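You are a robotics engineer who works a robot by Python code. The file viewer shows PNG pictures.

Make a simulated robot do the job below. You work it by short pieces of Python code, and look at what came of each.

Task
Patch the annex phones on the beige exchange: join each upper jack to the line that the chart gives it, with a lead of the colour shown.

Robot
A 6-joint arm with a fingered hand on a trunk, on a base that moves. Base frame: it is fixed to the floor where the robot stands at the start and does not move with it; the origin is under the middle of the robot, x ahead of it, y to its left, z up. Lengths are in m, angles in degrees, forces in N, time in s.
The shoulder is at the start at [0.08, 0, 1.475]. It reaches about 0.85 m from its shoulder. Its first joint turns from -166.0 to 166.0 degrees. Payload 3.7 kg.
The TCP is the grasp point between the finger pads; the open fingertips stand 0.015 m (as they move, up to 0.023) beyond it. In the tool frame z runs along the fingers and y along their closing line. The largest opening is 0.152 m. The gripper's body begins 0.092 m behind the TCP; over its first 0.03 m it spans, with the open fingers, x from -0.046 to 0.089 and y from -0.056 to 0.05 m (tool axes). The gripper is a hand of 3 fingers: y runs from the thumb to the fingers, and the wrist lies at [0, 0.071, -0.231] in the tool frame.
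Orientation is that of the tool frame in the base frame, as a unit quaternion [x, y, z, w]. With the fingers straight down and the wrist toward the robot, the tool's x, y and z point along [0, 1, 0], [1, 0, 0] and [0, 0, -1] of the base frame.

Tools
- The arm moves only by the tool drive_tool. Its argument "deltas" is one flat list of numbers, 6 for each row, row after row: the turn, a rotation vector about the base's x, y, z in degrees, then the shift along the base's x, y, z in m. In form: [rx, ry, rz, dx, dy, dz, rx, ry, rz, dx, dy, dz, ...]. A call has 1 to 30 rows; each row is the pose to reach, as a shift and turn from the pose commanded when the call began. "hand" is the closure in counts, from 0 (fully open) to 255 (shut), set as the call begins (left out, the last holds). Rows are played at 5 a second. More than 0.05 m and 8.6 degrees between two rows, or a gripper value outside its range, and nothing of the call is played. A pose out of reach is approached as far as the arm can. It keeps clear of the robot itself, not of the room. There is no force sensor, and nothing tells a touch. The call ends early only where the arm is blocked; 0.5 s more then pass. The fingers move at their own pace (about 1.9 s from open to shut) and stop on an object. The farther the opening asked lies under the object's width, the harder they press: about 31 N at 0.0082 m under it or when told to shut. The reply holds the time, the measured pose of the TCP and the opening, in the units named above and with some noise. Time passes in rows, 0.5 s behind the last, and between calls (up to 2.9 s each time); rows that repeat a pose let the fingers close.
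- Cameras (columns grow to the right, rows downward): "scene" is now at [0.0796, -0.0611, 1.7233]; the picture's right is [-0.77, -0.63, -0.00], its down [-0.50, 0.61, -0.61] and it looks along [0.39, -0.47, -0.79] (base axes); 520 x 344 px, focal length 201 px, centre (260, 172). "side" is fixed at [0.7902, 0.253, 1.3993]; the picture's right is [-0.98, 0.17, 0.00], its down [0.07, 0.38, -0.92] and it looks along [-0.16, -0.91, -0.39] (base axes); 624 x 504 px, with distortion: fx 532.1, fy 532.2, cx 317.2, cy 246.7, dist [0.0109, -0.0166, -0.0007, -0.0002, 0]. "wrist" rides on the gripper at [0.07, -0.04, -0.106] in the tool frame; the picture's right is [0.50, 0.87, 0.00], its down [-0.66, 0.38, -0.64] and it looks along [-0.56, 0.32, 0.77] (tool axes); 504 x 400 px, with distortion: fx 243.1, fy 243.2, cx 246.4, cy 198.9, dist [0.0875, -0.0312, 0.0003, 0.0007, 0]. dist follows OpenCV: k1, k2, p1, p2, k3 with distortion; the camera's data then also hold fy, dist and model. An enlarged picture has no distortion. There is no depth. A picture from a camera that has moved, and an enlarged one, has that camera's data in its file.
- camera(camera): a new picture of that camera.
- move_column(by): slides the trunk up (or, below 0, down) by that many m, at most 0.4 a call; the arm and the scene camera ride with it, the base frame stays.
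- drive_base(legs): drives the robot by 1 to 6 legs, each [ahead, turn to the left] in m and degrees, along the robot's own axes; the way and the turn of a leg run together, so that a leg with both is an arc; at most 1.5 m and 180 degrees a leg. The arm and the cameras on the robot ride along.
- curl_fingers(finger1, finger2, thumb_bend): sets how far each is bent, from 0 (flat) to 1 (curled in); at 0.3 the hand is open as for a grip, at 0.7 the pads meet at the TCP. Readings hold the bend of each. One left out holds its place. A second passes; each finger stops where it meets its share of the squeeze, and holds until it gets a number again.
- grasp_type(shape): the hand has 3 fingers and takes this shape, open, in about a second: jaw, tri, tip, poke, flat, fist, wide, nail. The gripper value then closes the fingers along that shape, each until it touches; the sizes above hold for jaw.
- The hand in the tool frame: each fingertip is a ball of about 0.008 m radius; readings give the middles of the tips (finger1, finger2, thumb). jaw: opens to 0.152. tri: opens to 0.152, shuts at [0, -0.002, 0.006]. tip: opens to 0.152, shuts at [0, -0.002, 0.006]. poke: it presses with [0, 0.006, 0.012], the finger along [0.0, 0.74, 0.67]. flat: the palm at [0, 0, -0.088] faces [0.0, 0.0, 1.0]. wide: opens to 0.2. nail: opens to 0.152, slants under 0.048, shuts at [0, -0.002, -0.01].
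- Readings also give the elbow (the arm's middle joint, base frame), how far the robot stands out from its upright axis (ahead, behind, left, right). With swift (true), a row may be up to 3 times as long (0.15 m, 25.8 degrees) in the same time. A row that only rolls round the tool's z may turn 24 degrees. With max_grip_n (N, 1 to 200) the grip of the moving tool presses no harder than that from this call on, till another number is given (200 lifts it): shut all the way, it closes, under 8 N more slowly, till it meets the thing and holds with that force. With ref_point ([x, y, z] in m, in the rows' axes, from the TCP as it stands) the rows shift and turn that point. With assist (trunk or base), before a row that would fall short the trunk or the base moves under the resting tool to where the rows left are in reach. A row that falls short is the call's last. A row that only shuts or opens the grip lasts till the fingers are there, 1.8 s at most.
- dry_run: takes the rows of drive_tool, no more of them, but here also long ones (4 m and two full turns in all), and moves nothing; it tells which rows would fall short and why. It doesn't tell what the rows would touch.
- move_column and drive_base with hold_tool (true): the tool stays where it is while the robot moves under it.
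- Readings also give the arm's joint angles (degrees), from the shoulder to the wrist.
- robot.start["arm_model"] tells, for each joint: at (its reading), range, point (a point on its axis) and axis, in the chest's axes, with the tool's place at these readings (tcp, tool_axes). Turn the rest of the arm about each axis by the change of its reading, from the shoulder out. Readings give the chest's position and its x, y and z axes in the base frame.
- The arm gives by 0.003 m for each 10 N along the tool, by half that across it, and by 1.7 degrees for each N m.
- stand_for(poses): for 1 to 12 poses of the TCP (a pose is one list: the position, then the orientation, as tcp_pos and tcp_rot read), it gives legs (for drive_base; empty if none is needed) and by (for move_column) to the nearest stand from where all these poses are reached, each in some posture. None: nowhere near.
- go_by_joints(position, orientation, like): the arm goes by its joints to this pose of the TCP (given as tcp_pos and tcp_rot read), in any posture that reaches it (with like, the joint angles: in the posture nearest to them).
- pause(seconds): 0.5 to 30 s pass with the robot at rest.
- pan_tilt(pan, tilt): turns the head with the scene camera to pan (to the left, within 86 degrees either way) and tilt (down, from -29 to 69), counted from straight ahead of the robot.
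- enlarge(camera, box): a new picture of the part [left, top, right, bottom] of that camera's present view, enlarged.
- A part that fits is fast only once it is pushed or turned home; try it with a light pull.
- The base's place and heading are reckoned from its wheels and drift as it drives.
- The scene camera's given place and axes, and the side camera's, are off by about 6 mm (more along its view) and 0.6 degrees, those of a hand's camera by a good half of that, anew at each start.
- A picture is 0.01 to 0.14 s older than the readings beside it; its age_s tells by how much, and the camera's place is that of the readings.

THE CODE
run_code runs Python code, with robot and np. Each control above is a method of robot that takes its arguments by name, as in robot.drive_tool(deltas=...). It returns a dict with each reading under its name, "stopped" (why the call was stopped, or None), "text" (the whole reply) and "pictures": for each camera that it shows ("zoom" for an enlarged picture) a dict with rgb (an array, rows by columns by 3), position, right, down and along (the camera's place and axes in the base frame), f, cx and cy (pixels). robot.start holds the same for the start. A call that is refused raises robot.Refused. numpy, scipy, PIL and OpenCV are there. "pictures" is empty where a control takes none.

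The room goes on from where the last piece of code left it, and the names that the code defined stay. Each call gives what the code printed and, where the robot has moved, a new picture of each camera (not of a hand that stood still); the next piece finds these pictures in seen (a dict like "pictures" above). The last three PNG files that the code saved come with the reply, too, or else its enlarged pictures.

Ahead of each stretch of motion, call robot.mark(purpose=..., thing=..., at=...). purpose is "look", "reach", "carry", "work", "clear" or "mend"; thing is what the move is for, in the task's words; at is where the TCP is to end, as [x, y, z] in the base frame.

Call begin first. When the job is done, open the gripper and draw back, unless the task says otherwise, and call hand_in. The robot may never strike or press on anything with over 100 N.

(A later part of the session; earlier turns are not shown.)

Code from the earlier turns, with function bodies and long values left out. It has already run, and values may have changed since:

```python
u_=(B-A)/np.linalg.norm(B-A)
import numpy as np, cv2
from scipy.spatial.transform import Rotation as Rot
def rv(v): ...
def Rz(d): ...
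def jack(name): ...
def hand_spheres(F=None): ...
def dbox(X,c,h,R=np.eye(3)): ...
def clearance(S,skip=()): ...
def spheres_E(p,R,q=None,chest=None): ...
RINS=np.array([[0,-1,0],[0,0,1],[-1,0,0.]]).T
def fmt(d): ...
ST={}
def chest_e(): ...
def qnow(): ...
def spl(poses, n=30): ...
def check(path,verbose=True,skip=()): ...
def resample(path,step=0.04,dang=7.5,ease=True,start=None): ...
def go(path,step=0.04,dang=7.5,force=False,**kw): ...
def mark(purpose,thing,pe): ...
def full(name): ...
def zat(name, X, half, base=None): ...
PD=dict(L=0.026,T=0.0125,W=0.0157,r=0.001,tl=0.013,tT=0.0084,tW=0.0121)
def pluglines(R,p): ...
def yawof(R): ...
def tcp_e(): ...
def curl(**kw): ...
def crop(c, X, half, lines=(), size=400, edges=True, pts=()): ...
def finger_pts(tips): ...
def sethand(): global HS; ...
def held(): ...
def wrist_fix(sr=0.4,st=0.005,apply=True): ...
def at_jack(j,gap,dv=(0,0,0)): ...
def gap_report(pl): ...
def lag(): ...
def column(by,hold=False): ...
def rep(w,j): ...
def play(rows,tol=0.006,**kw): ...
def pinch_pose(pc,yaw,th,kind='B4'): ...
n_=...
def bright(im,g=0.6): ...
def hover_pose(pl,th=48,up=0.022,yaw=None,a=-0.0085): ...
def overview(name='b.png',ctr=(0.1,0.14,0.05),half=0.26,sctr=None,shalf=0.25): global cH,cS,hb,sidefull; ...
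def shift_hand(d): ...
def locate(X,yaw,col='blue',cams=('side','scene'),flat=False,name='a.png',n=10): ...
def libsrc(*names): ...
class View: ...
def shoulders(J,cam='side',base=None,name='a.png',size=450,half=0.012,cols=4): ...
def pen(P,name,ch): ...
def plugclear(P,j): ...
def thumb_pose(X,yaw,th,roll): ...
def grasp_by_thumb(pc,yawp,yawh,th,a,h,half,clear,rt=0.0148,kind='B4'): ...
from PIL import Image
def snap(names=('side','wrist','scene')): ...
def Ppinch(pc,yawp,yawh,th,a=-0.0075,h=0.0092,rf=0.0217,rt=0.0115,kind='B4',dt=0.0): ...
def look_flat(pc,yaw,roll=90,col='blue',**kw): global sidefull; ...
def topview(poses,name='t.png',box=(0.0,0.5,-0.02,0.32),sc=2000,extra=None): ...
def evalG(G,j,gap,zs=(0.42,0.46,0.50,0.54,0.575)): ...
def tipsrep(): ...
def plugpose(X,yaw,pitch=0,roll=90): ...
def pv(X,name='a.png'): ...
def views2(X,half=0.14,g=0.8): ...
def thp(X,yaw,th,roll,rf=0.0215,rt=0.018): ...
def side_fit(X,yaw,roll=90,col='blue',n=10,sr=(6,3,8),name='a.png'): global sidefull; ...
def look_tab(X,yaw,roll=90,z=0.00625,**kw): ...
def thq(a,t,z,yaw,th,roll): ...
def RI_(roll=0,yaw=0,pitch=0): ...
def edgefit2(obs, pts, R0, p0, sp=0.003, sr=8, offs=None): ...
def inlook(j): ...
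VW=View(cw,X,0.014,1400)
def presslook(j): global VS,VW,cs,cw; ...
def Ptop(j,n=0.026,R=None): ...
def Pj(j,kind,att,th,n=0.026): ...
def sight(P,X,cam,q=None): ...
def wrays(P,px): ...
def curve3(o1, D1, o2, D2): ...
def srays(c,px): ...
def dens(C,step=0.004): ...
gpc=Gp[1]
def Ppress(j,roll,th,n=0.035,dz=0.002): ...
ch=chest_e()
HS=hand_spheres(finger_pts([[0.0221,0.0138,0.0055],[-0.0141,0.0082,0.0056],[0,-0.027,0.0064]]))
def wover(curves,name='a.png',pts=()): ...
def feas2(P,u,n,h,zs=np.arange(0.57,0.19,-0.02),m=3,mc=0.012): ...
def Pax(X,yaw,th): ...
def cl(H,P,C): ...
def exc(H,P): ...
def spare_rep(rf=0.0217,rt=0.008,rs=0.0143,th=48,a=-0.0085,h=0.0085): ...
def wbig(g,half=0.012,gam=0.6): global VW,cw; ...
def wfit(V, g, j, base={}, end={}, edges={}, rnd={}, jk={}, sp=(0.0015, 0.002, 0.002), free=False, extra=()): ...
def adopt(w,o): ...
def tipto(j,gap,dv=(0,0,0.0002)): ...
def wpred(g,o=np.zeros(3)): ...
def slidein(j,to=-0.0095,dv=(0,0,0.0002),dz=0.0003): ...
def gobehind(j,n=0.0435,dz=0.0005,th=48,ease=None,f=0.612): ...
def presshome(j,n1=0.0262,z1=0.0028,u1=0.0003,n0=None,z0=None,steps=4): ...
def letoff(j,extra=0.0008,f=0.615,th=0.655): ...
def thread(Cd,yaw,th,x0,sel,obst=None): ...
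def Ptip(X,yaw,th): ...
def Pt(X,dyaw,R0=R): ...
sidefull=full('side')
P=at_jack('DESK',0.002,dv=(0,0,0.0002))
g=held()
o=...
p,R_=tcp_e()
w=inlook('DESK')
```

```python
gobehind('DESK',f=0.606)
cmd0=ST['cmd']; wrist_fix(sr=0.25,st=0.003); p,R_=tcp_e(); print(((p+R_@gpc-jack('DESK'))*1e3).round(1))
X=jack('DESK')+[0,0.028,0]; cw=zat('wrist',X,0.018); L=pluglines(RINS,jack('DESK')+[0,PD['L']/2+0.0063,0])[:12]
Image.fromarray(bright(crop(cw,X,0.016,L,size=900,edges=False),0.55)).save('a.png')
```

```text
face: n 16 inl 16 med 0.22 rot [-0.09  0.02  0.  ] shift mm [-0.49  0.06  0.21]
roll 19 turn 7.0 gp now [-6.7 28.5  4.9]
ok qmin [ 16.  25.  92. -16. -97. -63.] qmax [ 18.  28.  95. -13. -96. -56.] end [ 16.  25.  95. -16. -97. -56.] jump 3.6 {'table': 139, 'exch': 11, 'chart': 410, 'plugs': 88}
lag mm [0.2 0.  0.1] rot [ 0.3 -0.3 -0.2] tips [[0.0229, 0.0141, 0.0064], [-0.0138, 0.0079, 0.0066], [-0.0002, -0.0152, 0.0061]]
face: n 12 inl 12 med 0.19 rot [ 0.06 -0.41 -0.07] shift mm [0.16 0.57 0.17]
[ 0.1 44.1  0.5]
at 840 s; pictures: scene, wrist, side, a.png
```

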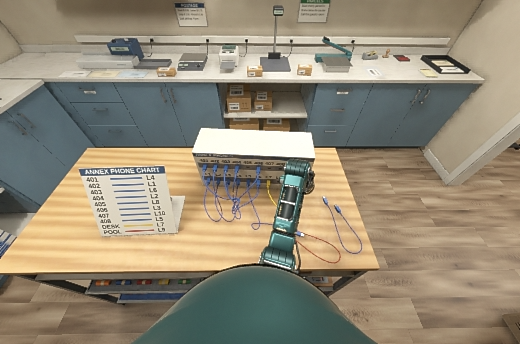

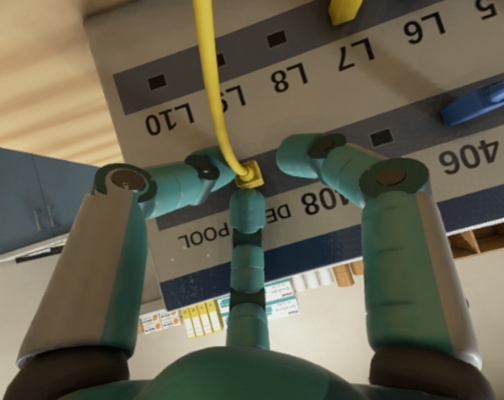

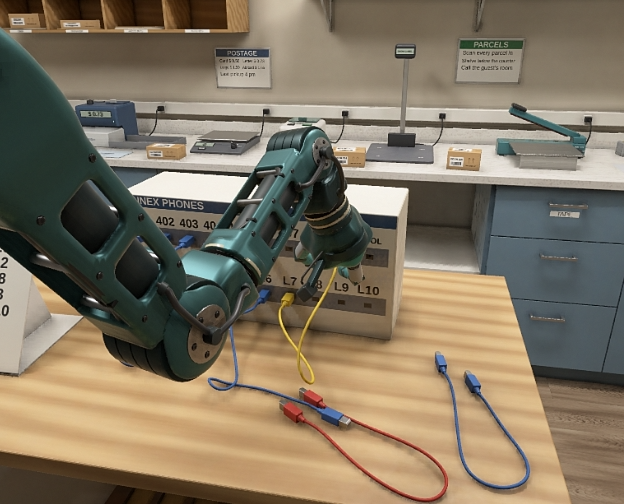

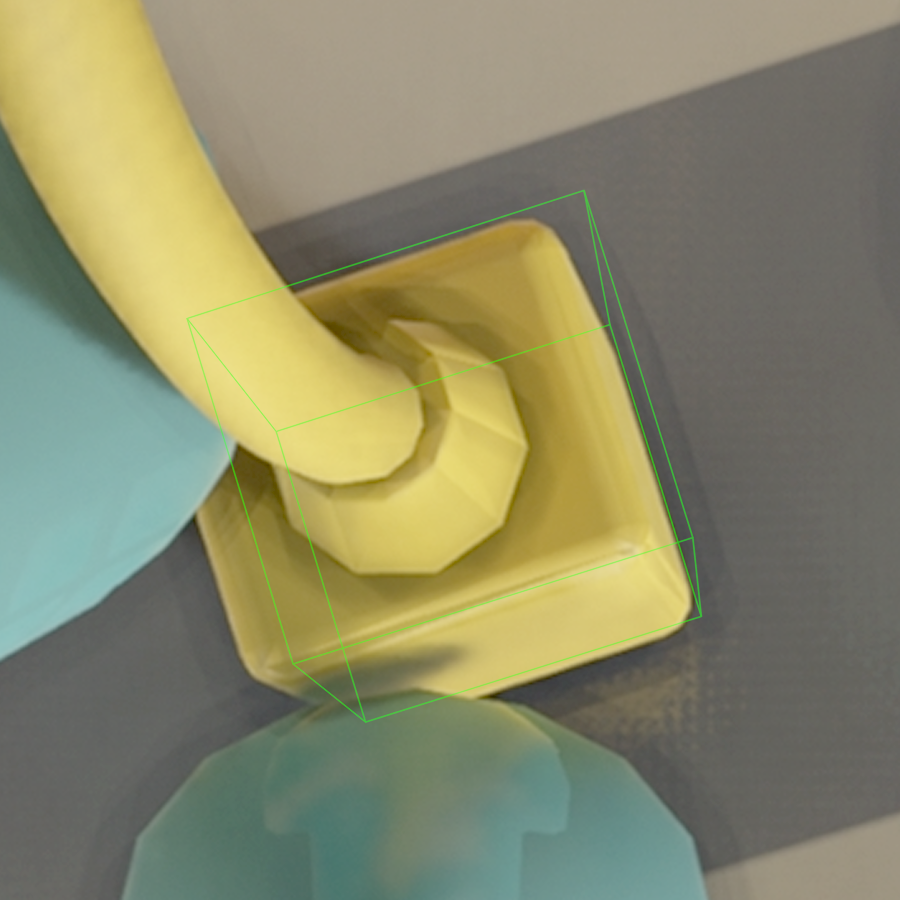

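```python
presshome('DESK',n0=0.045,z0=0.0013,z1=0.003)
```

```text
[0.7, 0.66, 0.69] [[8.1, 4.9, 5.0], [-13.8, 7.9, 6.6], [-0.3, -10.1, 7.0]] apart 17.3
ok qmin [ 16.  25.  91. -15. -97. -55.] qmax [ 16.  28.  94. -15. -96. -55.] end [ 16.  28.  91. -15. -96. -55.] jump 1.4 {'table': 142, 'exch': 4, 'chart': 408, 'plugs': 91}
lag mm [-0.9  9.7  0.7] rot [0.9 0.1 0.3] tips [[0.0094, 0.0047, 0.0064], [-0.0138, 0.0079, 0.0066], [0.0004, -0.0107, 0.0101]]
[0.69, 0.66, 0.7] [[9.4, 4.7, 6.4], [-13.8, 7.9, 6.6], [0.4, -10.7, 10.1]] apart 18.2
face: n 12 inl 12 med 0.32 rot [-0.16 -0.07 -0.08] shift mm [ 0.79  0.54 -0.64]
gp-jack [ 1.2 36.3  3.3] cmd [ 1.5 26.   2.9]
at 843 s; pictures: scene, wrist, side, a.png
```

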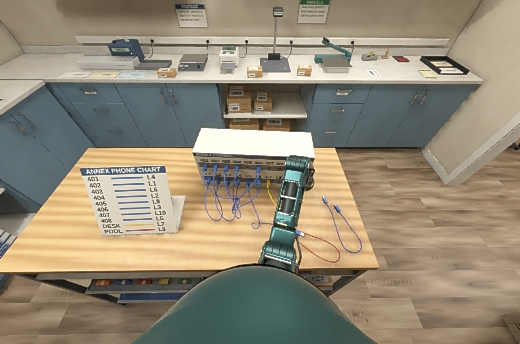

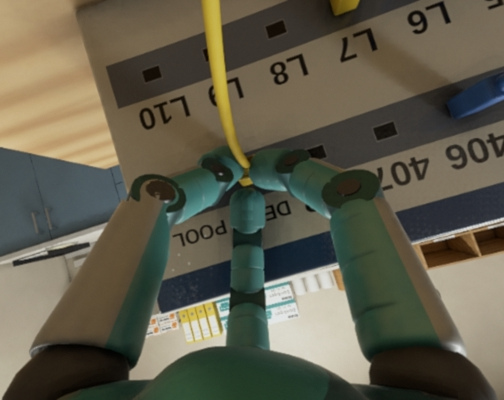

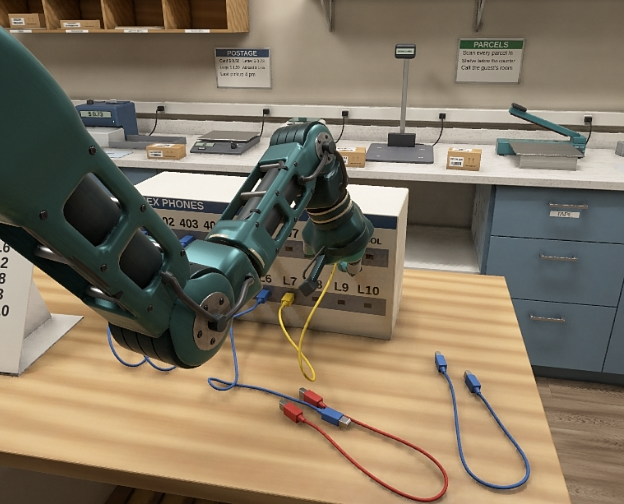

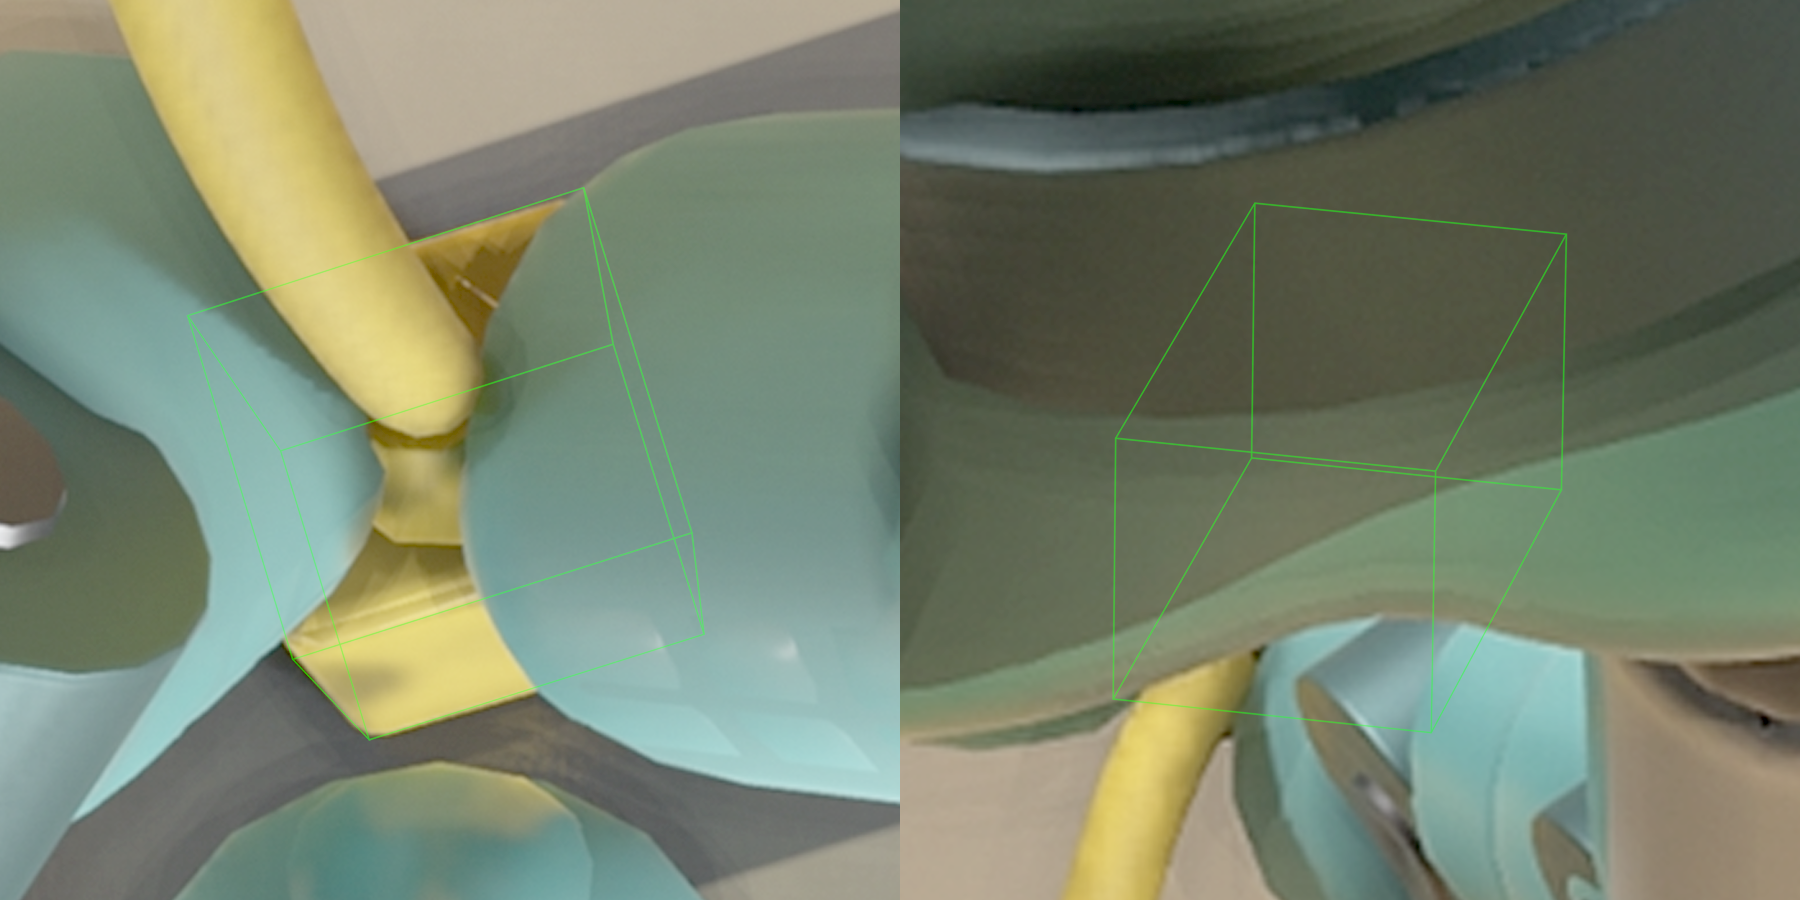

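```python
letoff('DESK')
overview('b.png',ctr=(0.03,0.14,0.05),sctr=(0.0,0.15,0.03),shalf=0.22)
def tabpx(c,px,z=0.007):
    d=c.ray(np.array([px],float))[0] if hasattr(c,'ray') else None
    return c.t+d*(z-c.t[2])/d[2]
print([m for m in dir(sidefull) if not m.startswith('_')])
```

```text
lag mm [-0.4 -0.9  0.3] rot [ 0.2 -0.   0.1] tips [[0.0094, 0.0047, 0.0064], [-0.0138, 0.0079, 0.0066], [0.0003, -0.0084, 0.0066]]
face: n 66 inl 66 med 0.18 rot [-0.07 -0.08  0.14] shift mm [-0.88  5.74  1.35]
['R', 'cx', 'cy', 'depth', 'dist', 'f', 'fy', 'moved', 'on', 'p', 'proj', 'ray', 'rgb', 'sample', 't']
at 845 s; pictures: scene, wrist, side, b.png
```

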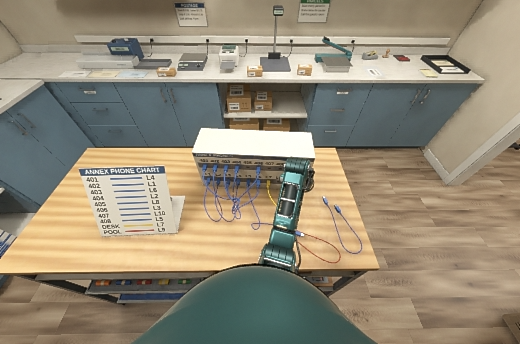

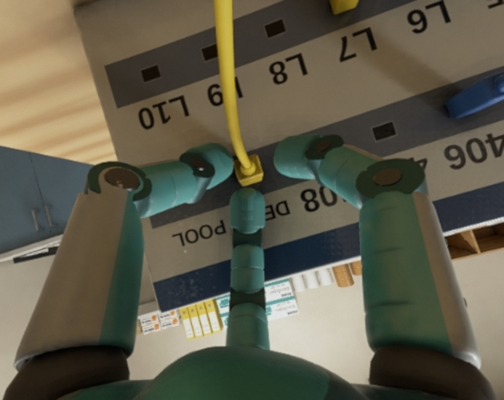

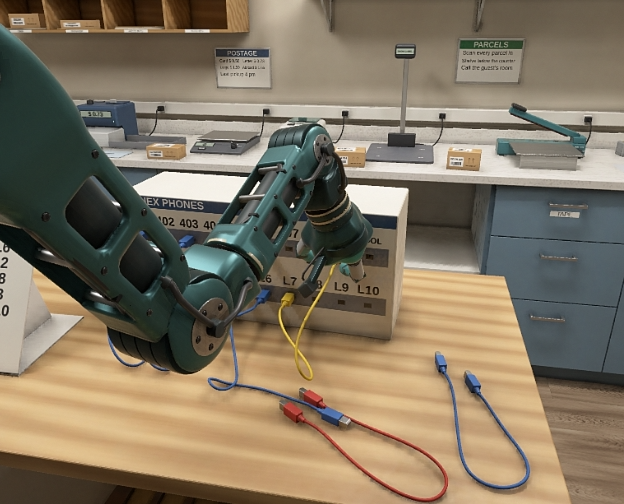

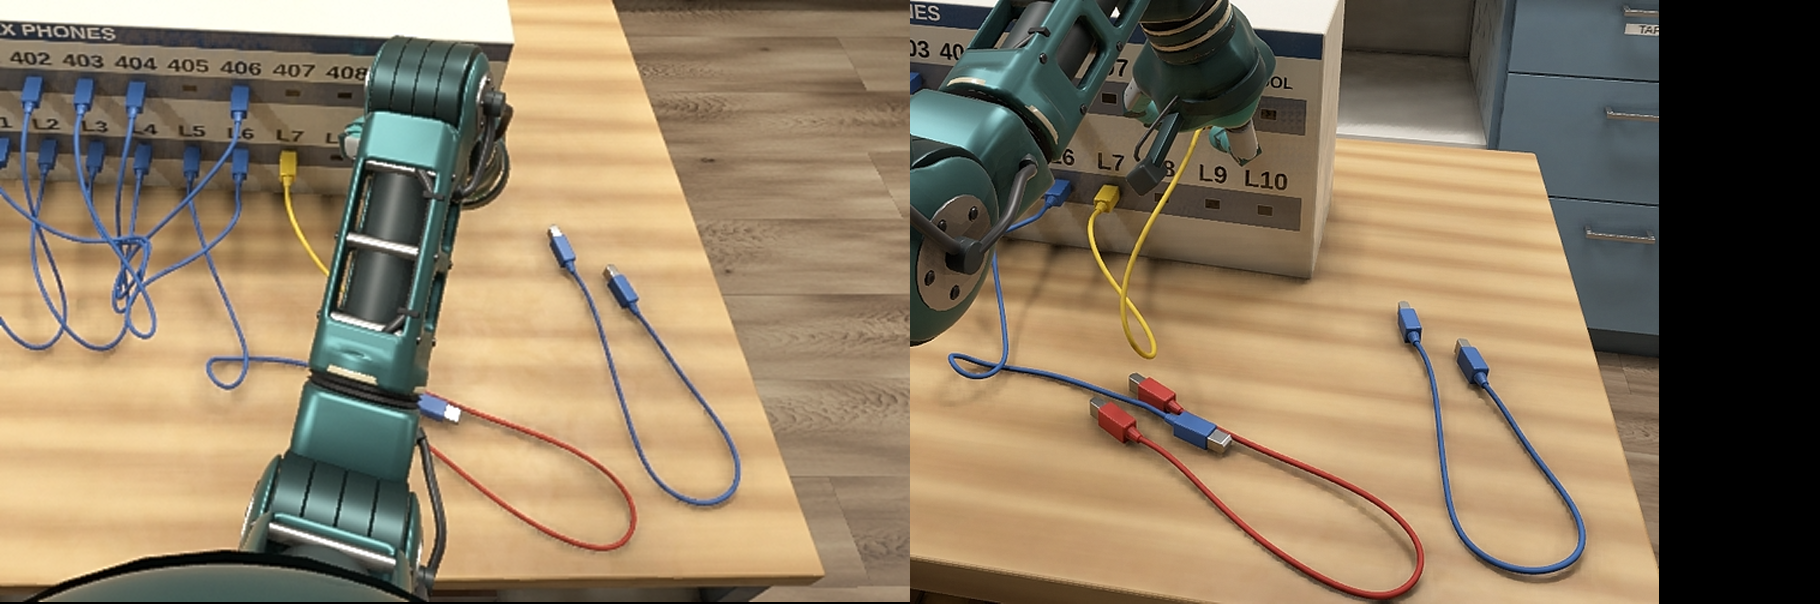

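```python
Xi=tabpx(sidefull,(440,362)); Xo=tabpx(sidefull,(472,382)); print(Xi,Xo)
plGi=locate(Xi,-75,name='a.png'); plGo=locate(Xo,-62,name='b.png')
ch=chest_e(); u_,n_=ch[1][:2]; h_=yawof(ch[0]); print(u_,n_,h_,ch[1][2])
for th in (44,48,52,56):
    print(th,'pick in',feas2(pinch_pose(plGi[1],yawof(plGi[0]),th),u_,n_,h_),'pick out',feas2(pinch_pose(plGo[1],yawof(plGo[0]),th),u_,n_,h_),'L8 side',feas2(Pj('L8','B4','side',th),u_,n_,h_),feas2(Pj('L8','B4','side',th,n=0.05),u_,n_,h_),'405 B3',feas2(Pj('405','B3','side',th),u_,n_,h_),'405 top',feas2(Pj('405','B4','top',th),u_,n_,h_))
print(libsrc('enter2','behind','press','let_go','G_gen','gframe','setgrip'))
```

```text
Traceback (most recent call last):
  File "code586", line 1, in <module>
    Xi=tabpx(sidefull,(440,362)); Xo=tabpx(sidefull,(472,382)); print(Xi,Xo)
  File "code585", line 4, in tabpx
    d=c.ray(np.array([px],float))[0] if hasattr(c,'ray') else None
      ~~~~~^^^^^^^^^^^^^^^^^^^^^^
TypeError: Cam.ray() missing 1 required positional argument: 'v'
at 845 s; pictures: none, as the robot has not moved
```

```python
def tabpx(c,px,z=0.007):
    d=np.array(c.ray(float(px[0]),float(px[1]))).ravel(); return c.t+d*(z-c.t[2])/d[2]
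Xi=tabpx(sidefull,(440,362)); Xo=tabpx(sidefull,(472,382)); print(Xi,Xo)
plGi=locate(Xi,-75,name='a.png'); plGo=locate(Xo,-62,name='b.png')
ch=chest_e(); u_,n_=ch[1][:2]; h_=yawof(ch[0]); print(u_,n_,h_,ch[1][2])
for th in (44,48,52,56):
    print(th,'pick in',feas2(pinch_pose(plGi[1],yawof(plGi[0]),th),u_,n_,h_),'pick out',feas2(pinch_pose(plGo[1],yawof(plGo[0]),th),u_,n_,h_),'L8 side',feas2(Pj('L8','B4','side',th),u_,n_,h_),feas2(Pj('L8','B4','side',th,n=0.05),u_,n_,h_),'405 B3',feas2(Pj('405','B3','side',th),u_,n_,h_),'405 top',feas2(Pj('405','B4','top',th),u_,n_,h_))
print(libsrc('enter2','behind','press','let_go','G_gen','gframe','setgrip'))
```

```text
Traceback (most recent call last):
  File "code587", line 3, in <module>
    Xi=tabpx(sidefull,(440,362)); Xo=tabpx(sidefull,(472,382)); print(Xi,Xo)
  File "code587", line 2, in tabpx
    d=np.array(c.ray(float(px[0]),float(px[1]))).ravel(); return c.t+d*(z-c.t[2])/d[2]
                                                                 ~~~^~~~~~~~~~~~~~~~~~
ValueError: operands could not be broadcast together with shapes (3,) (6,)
at 845 s; pictures: none, as the robot has not moved
```

```python
def tabpx(c,px,z=0.007):
    o,d=c.ray(float(px[0]),float(px[1])); o=np.ravel(o); d=np.ravel(d); return o+d*(z-o[2])/d[2]
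Xi=tabpx(sidefull,(440,362)); Xo=tabpx(sidefull,(472,382)); print(Xi,Xo)
plGi=locate(Xi,-75,name='a.png'); plGo=locate(Xo,-62,name='b.png')
ch=chest_e(); u_,n_=ch[1][:2]; h_=yawof(ch[0]); print(u_,n_,h_,ch[1][2])
for th in (44,48,52,56):
    print(th,'pick in',feas2(pinch_pose(plGi[1],yawof(plGi[0]),th),u_,n_,h_),'pick out',feas2(pinch_pose(plGo[1],yawof(plGo[0]),th),u_,n_,h_),'L8 side',feas2(Pj('L8','B4','side',th),u_,n_,h_),feas2(Pj('L8','B4','side',th,n=0.05),u_,n_,h_),'405 B3',feas2(Pj('405','B3','side',th),u_,n_,h_),'405 top',feas2(Pj('405','B4','top',th),u_,n_,h_))
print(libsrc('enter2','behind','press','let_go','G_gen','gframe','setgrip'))
```

```text
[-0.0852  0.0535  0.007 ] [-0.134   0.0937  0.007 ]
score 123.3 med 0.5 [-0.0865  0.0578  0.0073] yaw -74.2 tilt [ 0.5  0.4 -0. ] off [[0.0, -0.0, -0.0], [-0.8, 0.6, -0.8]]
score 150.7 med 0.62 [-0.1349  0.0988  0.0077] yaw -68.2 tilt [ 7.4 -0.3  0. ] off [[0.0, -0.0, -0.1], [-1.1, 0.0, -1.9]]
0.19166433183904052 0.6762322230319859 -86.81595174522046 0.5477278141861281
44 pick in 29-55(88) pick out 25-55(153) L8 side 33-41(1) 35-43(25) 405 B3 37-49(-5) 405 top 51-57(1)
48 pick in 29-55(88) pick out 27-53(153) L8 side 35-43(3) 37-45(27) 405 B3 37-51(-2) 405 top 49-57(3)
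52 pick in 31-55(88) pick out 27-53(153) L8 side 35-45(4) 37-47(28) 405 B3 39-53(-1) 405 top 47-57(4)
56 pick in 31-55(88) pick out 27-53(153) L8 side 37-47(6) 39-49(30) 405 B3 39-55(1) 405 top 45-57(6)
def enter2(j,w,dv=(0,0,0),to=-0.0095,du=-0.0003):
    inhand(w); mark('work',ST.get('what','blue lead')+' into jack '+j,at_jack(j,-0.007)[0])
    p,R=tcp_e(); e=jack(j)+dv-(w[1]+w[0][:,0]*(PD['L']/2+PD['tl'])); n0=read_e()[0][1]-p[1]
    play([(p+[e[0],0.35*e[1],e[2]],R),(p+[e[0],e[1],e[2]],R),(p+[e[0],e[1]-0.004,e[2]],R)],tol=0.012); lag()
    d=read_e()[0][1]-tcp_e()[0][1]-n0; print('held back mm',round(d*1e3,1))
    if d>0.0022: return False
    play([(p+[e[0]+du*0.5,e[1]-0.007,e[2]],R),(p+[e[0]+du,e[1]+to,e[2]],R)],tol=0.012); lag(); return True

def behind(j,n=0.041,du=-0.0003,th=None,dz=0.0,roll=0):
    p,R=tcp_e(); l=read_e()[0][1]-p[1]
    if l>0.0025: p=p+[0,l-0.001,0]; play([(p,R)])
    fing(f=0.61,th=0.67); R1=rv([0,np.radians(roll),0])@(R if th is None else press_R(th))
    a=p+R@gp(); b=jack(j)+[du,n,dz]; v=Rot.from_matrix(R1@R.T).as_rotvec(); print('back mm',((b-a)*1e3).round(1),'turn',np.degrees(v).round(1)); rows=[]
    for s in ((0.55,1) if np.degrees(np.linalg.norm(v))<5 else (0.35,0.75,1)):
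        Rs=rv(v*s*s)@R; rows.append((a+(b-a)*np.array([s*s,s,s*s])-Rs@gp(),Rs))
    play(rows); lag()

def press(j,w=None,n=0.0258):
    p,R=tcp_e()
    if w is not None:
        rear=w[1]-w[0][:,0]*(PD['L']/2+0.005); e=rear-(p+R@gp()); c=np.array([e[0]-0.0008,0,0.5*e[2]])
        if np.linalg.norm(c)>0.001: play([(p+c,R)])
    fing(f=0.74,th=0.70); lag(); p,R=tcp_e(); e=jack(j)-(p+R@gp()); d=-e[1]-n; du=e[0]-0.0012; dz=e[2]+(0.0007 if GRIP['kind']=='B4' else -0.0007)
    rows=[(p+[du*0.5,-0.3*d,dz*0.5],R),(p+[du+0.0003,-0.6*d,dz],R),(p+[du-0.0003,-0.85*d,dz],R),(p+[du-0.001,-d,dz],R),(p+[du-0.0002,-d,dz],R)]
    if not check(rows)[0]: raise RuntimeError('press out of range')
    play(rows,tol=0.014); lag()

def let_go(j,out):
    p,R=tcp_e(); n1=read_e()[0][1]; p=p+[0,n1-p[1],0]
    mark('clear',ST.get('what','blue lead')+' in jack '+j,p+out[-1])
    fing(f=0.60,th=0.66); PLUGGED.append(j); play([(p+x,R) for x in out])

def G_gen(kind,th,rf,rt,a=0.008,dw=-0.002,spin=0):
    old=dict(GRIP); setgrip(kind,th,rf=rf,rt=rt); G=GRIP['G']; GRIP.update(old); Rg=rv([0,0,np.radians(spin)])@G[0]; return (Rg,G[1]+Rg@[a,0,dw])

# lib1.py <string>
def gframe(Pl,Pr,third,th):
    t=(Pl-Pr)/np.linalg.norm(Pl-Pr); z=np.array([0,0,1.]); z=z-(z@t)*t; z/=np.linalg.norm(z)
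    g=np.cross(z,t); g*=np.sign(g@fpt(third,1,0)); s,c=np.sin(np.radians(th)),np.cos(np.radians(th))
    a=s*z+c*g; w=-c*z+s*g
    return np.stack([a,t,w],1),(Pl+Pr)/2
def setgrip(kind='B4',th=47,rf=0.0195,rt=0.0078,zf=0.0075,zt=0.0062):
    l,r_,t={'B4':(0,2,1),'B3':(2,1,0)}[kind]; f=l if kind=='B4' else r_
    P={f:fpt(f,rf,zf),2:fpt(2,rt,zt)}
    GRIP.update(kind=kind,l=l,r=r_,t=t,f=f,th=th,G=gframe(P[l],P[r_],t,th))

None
at 845 s; pictures: a.png, b.png
```

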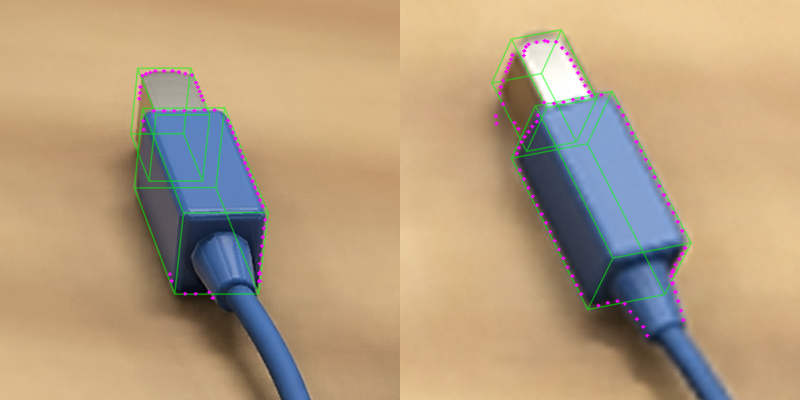

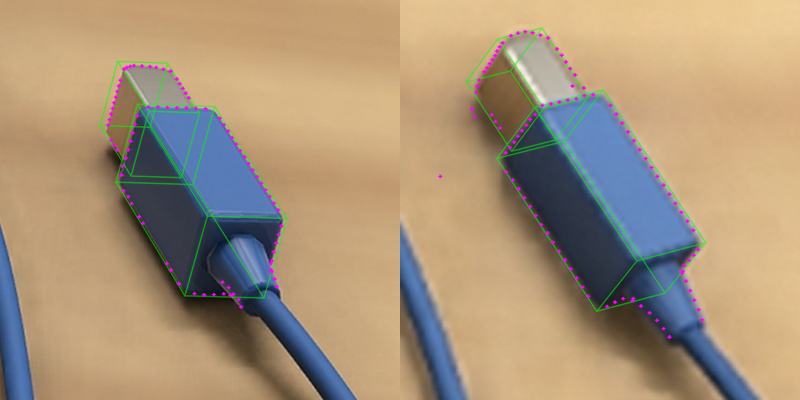

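```python
plG=(Rz(-74.2),np.array([-0.0865,0.0578,PD['W']/2]))
Ph=hover_pose(plG,th=48,up=0.034); by=0.41-chest_e()[1][2]
Phh=(Ph[0]-[0,0,by],Ph[1])
p,R_=tcp_e()
v=Rot.from_matrix(Phh[1]@R_.T).as_rotvec()
path=spl([(p+[0,0.012,0.014],R_),(p+[-0.012,0.035,0.04],rv(v*0.08)@R_),(p+[-0.08,0.05,0.05],rv(v*0.5)@R_),Phh],n=12); print(check(path), by)
# clearance of the outer plug at the pick
Pp=pinch_pose(plG[1]+Rz(-74.2)@[-0.008,0,0.002],-74.2,48); S=spheres_E(*Pp); print('outer plug',(dbox(S[:,:3],plGo[1],np.array([0.024,0.0065,0.0075]),Rz(yawof(plGo[0])))-S[:,3]).min())
```

```text
ok qmin [  16.   25.   79.  -15. -107.  -90.] qmax [ 41.  37. 107.  -1. -85. -56.] end [ 41.  37.  79.  -1. -85. -90.] jump 1.8 {'table': 144, 'exch': 18, 'chart': 411, 'plugs': 2}
(np.True_, {'table': np.float64(0.1439582980074821), 'exch': np.float64(0.01822125751362446), 'chart': np.float64(0.41109438183446423), 'plugs': np.float64(0.0018065990351003643)}) -0.13772781418612817
outer plug -0.014571595489302867
at 845 s; pictures: none, as the robot has not moved
```

```python
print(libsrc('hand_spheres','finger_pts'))
for th in (48,52,56,60,64):
  for dy in (0,-8,8):
    Pp=pinch_pose(plG[1]+Rz(-74.2)@[-0.008,0,0.002],-74.2+dy,th); S=spheres_E(*Pp); d=dbox(S[:,:3],plGo[1]-Rz(yawof(plGo[0]))@[-0.0014,0,0],np.array([0.025,0.0065,0.0075]),Rz(yawof(plGo[0])))-S[:,3]; i=d.argmin()
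    print(th,dy,round(d[i]*1e3,1),HS[i].round(3),S[i].round(3))
```

```text
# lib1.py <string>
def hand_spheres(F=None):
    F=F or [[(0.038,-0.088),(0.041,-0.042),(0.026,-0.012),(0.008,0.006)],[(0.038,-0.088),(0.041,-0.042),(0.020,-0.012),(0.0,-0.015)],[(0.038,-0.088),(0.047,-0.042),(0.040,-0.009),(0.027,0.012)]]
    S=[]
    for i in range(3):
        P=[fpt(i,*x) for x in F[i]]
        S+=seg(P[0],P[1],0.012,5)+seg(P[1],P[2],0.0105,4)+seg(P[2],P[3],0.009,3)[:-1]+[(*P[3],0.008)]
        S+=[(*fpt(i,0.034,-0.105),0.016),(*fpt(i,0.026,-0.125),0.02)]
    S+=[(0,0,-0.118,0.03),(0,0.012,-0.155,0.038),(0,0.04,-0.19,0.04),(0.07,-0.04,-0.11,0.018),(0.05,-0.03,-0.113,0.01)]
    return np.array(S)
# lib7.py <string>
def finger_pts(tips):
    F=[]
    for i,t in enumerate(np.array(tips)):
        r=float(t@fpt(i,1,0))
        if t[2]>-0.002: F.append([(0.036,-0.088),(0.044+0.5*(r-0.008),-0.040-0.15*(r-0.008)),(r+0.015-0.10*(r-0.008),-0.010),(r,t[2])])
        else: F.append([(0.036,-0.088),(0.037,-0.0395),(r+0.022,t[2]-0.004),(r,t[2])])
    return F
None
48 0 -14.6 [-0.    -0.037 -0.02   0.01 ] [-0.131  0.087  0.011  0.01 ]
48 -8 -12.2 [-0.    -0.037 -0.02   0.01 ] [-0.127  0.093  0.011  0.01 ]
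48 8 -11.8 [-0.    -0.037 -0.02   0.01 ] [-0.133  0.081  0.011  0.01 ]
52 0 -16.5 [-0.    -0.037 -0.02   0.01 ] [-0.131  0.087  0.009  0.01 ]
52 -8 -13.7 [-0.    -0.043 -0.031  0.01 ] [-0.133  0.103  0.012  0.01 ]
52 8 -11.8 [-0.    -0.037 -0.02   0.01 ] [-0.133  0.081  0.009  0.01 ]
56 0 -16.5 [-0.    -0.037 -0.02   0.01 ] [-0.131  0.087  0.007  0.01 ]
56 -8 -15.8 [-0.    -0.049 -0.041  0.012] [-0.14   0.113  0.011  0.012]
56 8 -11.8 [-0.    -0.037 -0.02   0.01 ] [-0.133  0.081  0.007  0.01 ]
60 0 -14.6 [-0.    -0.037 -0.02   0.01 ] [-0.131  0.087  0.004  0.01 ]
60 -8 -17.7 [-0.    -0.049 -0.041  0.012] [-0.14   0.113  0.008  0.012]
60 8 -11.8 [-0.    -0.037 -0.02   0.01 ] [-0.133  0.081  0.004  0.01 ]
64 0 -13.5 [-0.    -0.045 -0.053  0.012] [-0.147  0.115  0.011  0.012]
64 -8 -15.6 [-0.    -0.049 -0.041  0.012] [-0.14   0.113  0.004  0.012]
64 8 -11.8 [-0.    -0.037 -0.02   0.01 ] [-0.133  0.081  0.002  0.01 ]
at 845 s; pictures: none, as the robot has not moved
```

```python
HS0=HS.copy()
for kind,tips in (('B3',[[0.0,0.0,-0.015],[-0.0262,0.0157,0.0059],[0,-0.008,0.006]]),):
    HS=hand_spheres(finger_pts(tips))
    for th in (40,44,48):
        Pp=pinch_pose(plG[1]+Rz(-74.2)@[-0.008,0,0.002],-74.2,th,kind); S=spheres_E(*Pp); d=dbox(S[:,:3],plGo[1]-Rz(yawof(plGo[0]))@[-0.0014,0,0],np.array([0.025,0.0065,0.0075]),Rz(yawof(plGo[0])))-S[:,3]; i=d.argmin()
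        print(kind,th,round(d[i]*1e3,1),S[i].round(3),feas2(Pp,u_,n_,h_),feas2(Pj('L8',kind,'side',th),u_,n_,h_),fmt(clearance(spheres_E(*Pj('L8',kind,'side',th)))))
HS=HS0
pts=[(443,378),(449,392),(452,410),(454,432),(457,452),(464,470),(480,484),(500,487),(520,482),(528,468),(522,448),(505,424),(488,403),(480,394)]
print(np.array([tabpx(sidefull,q,0.003) for q in pts]).round(3).tolist())
c=zat('side',np.array([-0.11,0.11,0.005]),0.075,sidefull); V_=View(c,np.array([-0.11,0.11,0.005]),0.07,900)
Pp=pinch_pose(plGo[1]*[1,1,0]+Rz(-68.2)@[-0.008,0,0.009],-68.2,48); HS=hand_spheres(finger_pts([[0.0262,0.0157,0.0059],[-0.0138,0.0079,0.0066],[0,-0.008,0.006]])); S=spheres_E(*Pp); HS=HS0
low=S[S[:,2]-S[:,3]<0.014]; print(low.round(3))
Image.fromarray(bright(crop(c,np.array([-0.11,0.11,0.005]),0.07,size=900,edges=False,pts=[x[:3]*[1,1,0] for x in low]),0.7)).save('a.png')
```

```text
B3 40 -6.4 [-0.126  0.073  0.019  0.01 ] 41-47(86)   .  (10) {'table': 6, 'exch': 10, 'chart': 422, 'plugs': 31}
B3 44 -7.7 [-0.126  0.073  0.018  0.01 ] 41-47(90)   .  (13) {'table': 6, 'exch': 13, 'chart': 422, 'plugs': 31}
B3 48 -9.0 [-0.126  0.074  0.017  0.01 ] 41-49(93)   .  (16) {'table': 6, 'exch': 16, 'chart': 422, 'plugs': 31}
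[[-0.092, 0.089, 0.003], [-0.102, 0.121, 0.003], [-0.107, 0.161, 0.003], [-0.111, 0.205, 0.003], [-0.116, 0.24, 0.003], [-0.125, 0.269, 0.003], [-0.143, 0.286, 0.003], [-0.165, 0.284, 0.003], [-0.189, 0.271, 0.003], [-0.2, 0.246, 0.003], [-0.195, 0.212, 0.003], [-0.177, 0.172, 0.003], [-0.156, 0.132, 0.003], [-0.146, 0.114, 0.003]]
[[-0.113  0.146  0.023  0.01 ]
 [-0.113  0.136  0.017  0.01 ]
 [-0.113  0.136  0.017  0.009]
 [-0.116  0.127  0.012  0.009]
 [-0.118  0.118  0.008  0.008]
 [-0.194  0.138  0.02   0.012]
 [-0.194  0.138  0.02   0.01 ]
 [-0.185  0.13   0.017  0.01 ]
 [-0.176  0.122  0.014  0.01 ]
 [-0.167  0.115  0.012  0.01 ]
 [-0.167  0.115  0.012  0.009]
 [-0.158  0.108  0.01   0.009]
 [-0.149  0.102  0.009  0.008]]
at 845 s; pictures: a.png
```

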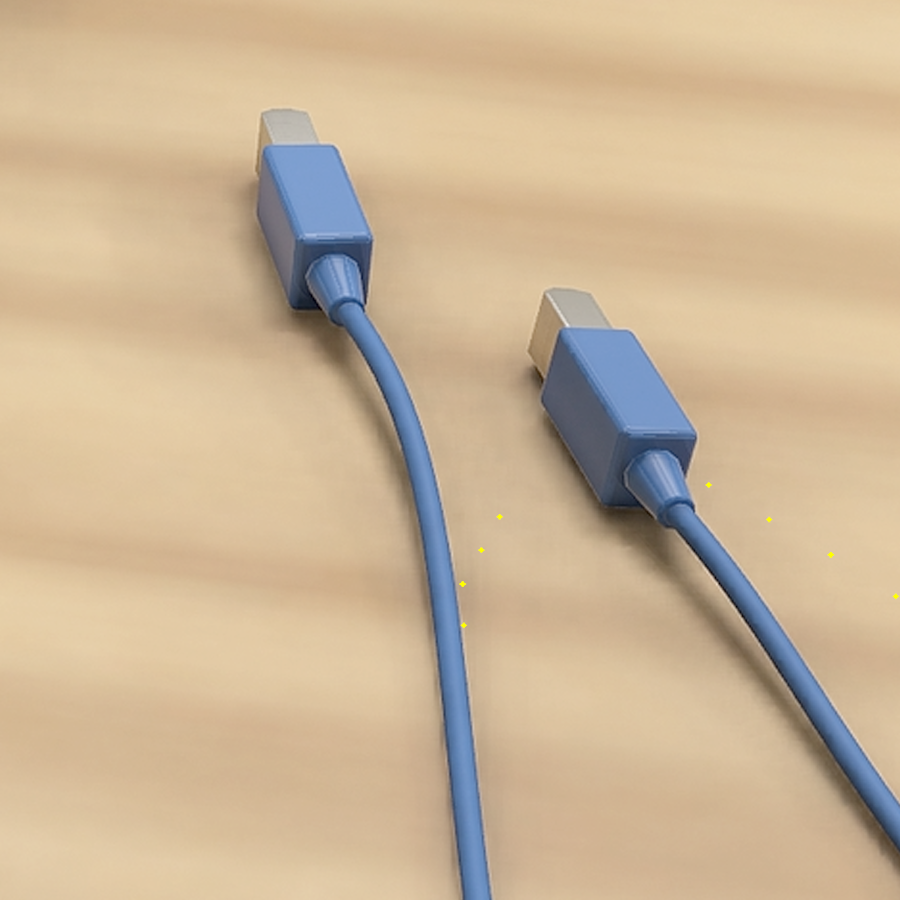

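```python
HS=hand_spheres(finger_pts([[0.0262,0.0157,0.0059],[-0.0138,0.0079,0.0066],[0,-0.008,0.006]]))
for th in (40,44,48):
  o=[]
  for dy in (-10,-15,-20,-25,-30,15,20,25,30):
    Pp=pinch_pose(plG[1]+Rz(-74.2)@[-0.006,0,0.002],-74.2+dy,th); S=spheres_E(*Pp); d=np.minimum(dbox(S[:,:3],plGo[1],np.array([0.0137,0.0065,0.0075]),Rz(yawof(plGo[0]))),dbox(S[:,:3],plGo[1]+Rz(-68.2)@[0.02,0,0],np.array([0.0064,0.0041,0.006]),Rz(yawof(plGo[0]))))-S[:,3]; i=d.argmin()
    o.append((dy,round(d[i]*1e3,1)))
  print(th,[(a,float(b)) for a,b in o])
HS=HS0
```

```text
40 [(-10, -5.7), (-15, -3.4), (-20, -0.4), (-25, 2.9), (-30, 6.2), (15, -5.6), (20, -4.3), (25, -1.7), (30, 1.4)]
44 [(-10, -6.9), (-15, -3.9), (-20, -0.6), (-25, 2.8), (-30, 6.3), (15, -7.6), (20, -6.1), (25, -3.1), (30, 0.3)]
48 [(-10, -8.0), (-15, -5.6), (-20, -1.5), (-25, 3.0), (-30, 6.4), (15, -9.6), (20, -7.5), (25, -3.9), (30, -0.3)]
at 845 s; pictures: none, as the robot has not moved
```

```python
Ph=hover_pose(plG,th=48,up=0.034,yaw=-98.2); by=0.41-chest_e()[1][2]
Phh=(Ph[0]-[0,0,by],Ph[1])
p,R_=tcp_e()
v=Rot.from_matrix(Phh[1]@R_.T).as_rotvec()
path=spl([(p+[0,0.012,0.014],R_),(p+[-0.012,0.035,0.04],rv(v*0.08)@R_),(p+[-0.08,0.05,0.05],rv(v*0.5)@R_),Phh],n=12)
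print(feas2(Ph,u_,n_,h_))
ST['what']='blue lead for 405-L8'
mark('reach','blue lead for 405-L8: its inner plug',Ph[0]-[0,0,0.03])
go(path); column(by); curl(finger1=0.578,finger2=0.668,thumb_bend=0.70); sethand(); lag()
print(chest_e()[1],qnow().round())
pl,off=look_flat(plG[1],-74.2,roll=0)
shoulders(['DESK','L7'],name='b.png')
```

```text
31-57(91)
ok qmin [  16.   25.   87.  -16. -108.  -64.] qmax [ 34.  33. 108. -15. -93. -56.] end [ 34.  33.  87. -16. -93. -64.] jump 1.4 {'table': 144, 'exch': 18, 'chart': 411, 'plugs': 2}
lag mm [1.3 0.2 0.6] rot [ 0.2  0.2 -0. ] tips [[0.0281, 0.0165, 0.0058], [-0.0138, 0.0079, 0.0066], [0.0004, -0.008, 0.0068]]
[0.1922 0.6755 0.4107] [ 34.  33.  88. -16. -94. -64.]
score 60.5 [-0.0865  0.0558  0.0073] yaw -74.3 tilt [-0.2 -0.6 -0. ] off [[-0.1, 0.0, -0.1], [1.9, -1.2, 2.1]]
tips (a,t,z) [[-6.4, 24.3, 42.3], [-4.0, -15.2, 58.5], [-17.4, -11.0, 42.5]]
at 851 s; pictures: scene, wrist, side, a.png, b.png
```

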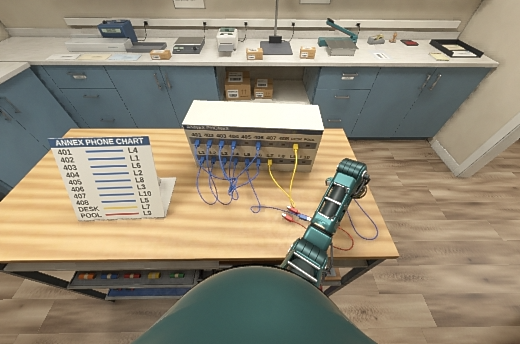

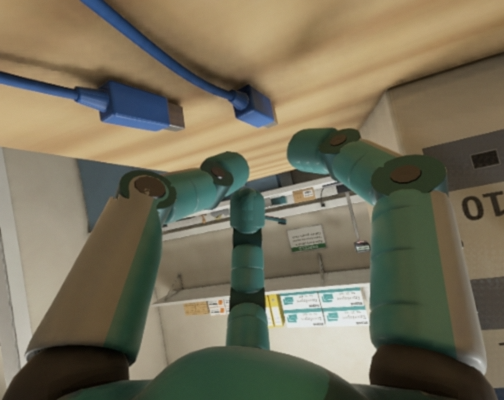

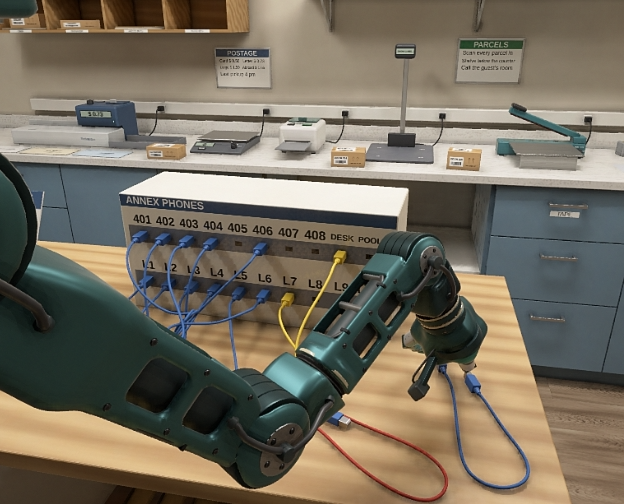

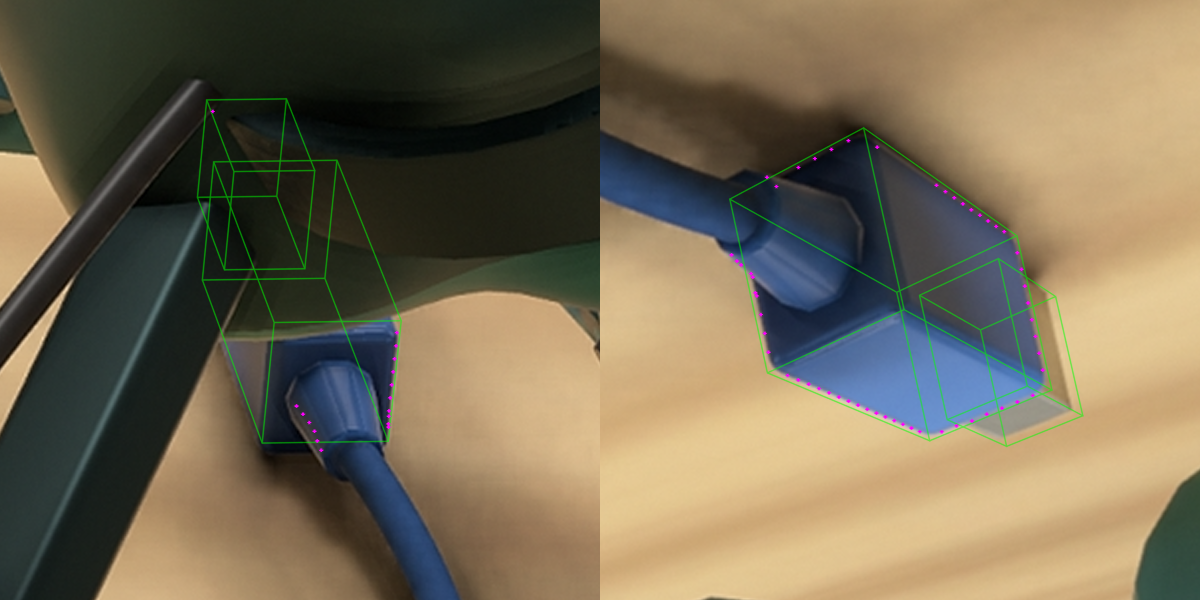

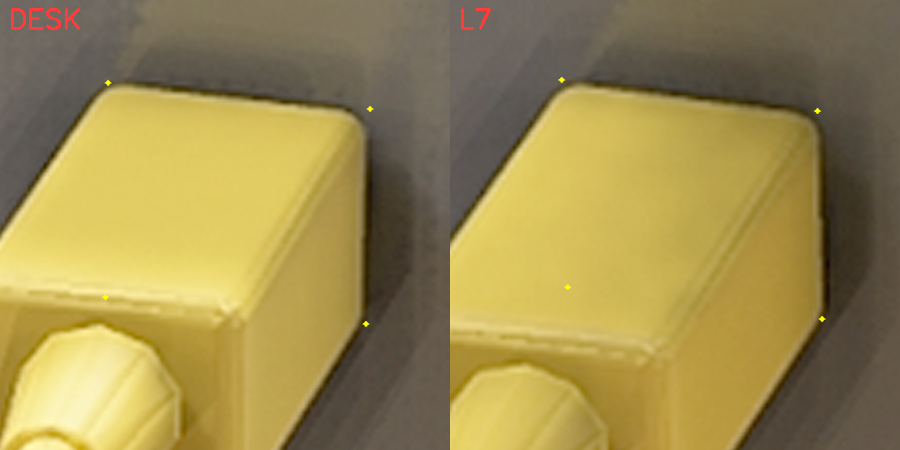

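```python
shift_hand(np.array([0.0019,0.0006,0.0015])); pl=(Rz(-74.3),np.array([-0.0865,0.0578,PD['W']/2]))
m_=np.array([0,-0.0082,0.006]); Rp=Rz(-74.3)
def tgt(yaw,c,h=0.0095,a=-0.008,th=47):
    Rt=pinch_pose([0,0,0],yaw,th)[1]; return (pl[1]+Rp@[a,-(PD['T']/2+0.0073+c),h-PD['W']/2]-Rt@m_,Rt)
A=tgt(-99.5,0.0025,a=-0.0095); S=spheres_E(*A)
d=np.minimum(dbox(S[:,:3],plGo[1],np.array([0.0137,0.0065,0.0075]),Rz(yawof(plGo[0]))),dbox(S[:,:3],plGo[1]+Rz(-68.2)@[0.02,0,0],np.array([0.0064,0.0041,0.006]),Rz(yawof(plGo[0]))))-S[:,3]; print('outer',d.min())
print('inner',(dbox(S[:,:3],pl[1],np.array([0.0137,0.00625,0.0072]),Rp)-S[:,3]).min())
rows=[tgt(-99,0.0025,h=0.036,a=-0.0105),tgt(-99.5,0.0025,h=0.024,a=-0.0095),tgt(-99.5,0.0025,h=0.014,a=-0.0095),tgt(-98,0.0025,h=0.0098,a=-0.0095)]+[tgt(y,0.0025,a=-0.0085) for y in (-93,-88,-83,-78,-75)]
print(check(rows))
if d.min()>-0.003:
    play(rows); lag(); gap_report(pl)
    pl2,off=look_flat(pl[1],-74.3,roll=0)
    w_=full('wrist'); Image.fromarray(bright(w_.rgb,0.7)).resize((1260,1000),Image.LANCZOS).save('c.png')
```

```text
outer -0.0019479042721606363
inner 0.001917842670504136
ok qmin [ 33.  33.  73. -17. -92. -89.] qmax [ 40.  36.  84.  -3. -80. -60.] end [ 40.  36.  73.  -3. -80. -89.] jump 5.9 {'table': 1, 'exch': 80, 'chart': 445, 'plugs': 147}
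(np.True_, {'table': np.float64(0.0005376221854614741), 'exch': np.float64(0.07990788732389348), 'chart': np.float64(0.44475509737547386), 'plugs': np.float64(0.1465484373422125)})
lag mm [-0.4 -0.3  0.5] rot [ 0.4  0.5 -0.1] tips [[0.0281, 0.0165, 0.0058], [-0.0138, 0.0079, 0.0066], [0.0004, -0.008, 0.0068]]
balls (a,t,height) mm  left [-11.8  21.2   8.7] right [ -8.  -15.6   8.9] tucked [  6.3 -14.2  24.6]
score 62.4 [-0.0866  0.0584  0.0074] yaw -74.3 tilt [ 0.7 -0.9  0. ] off [[0.0, 0.0, -0.0], [-0.1, -0.2, 0.9]]
tips (a,t,z) [[-11.0, 21.0, 9.6], [7.0, -14.4, 25.5], [-7.3, -15.8, 9.7]]
at 853 s; pictures: scene, wrist, side, a.png, c.png
```

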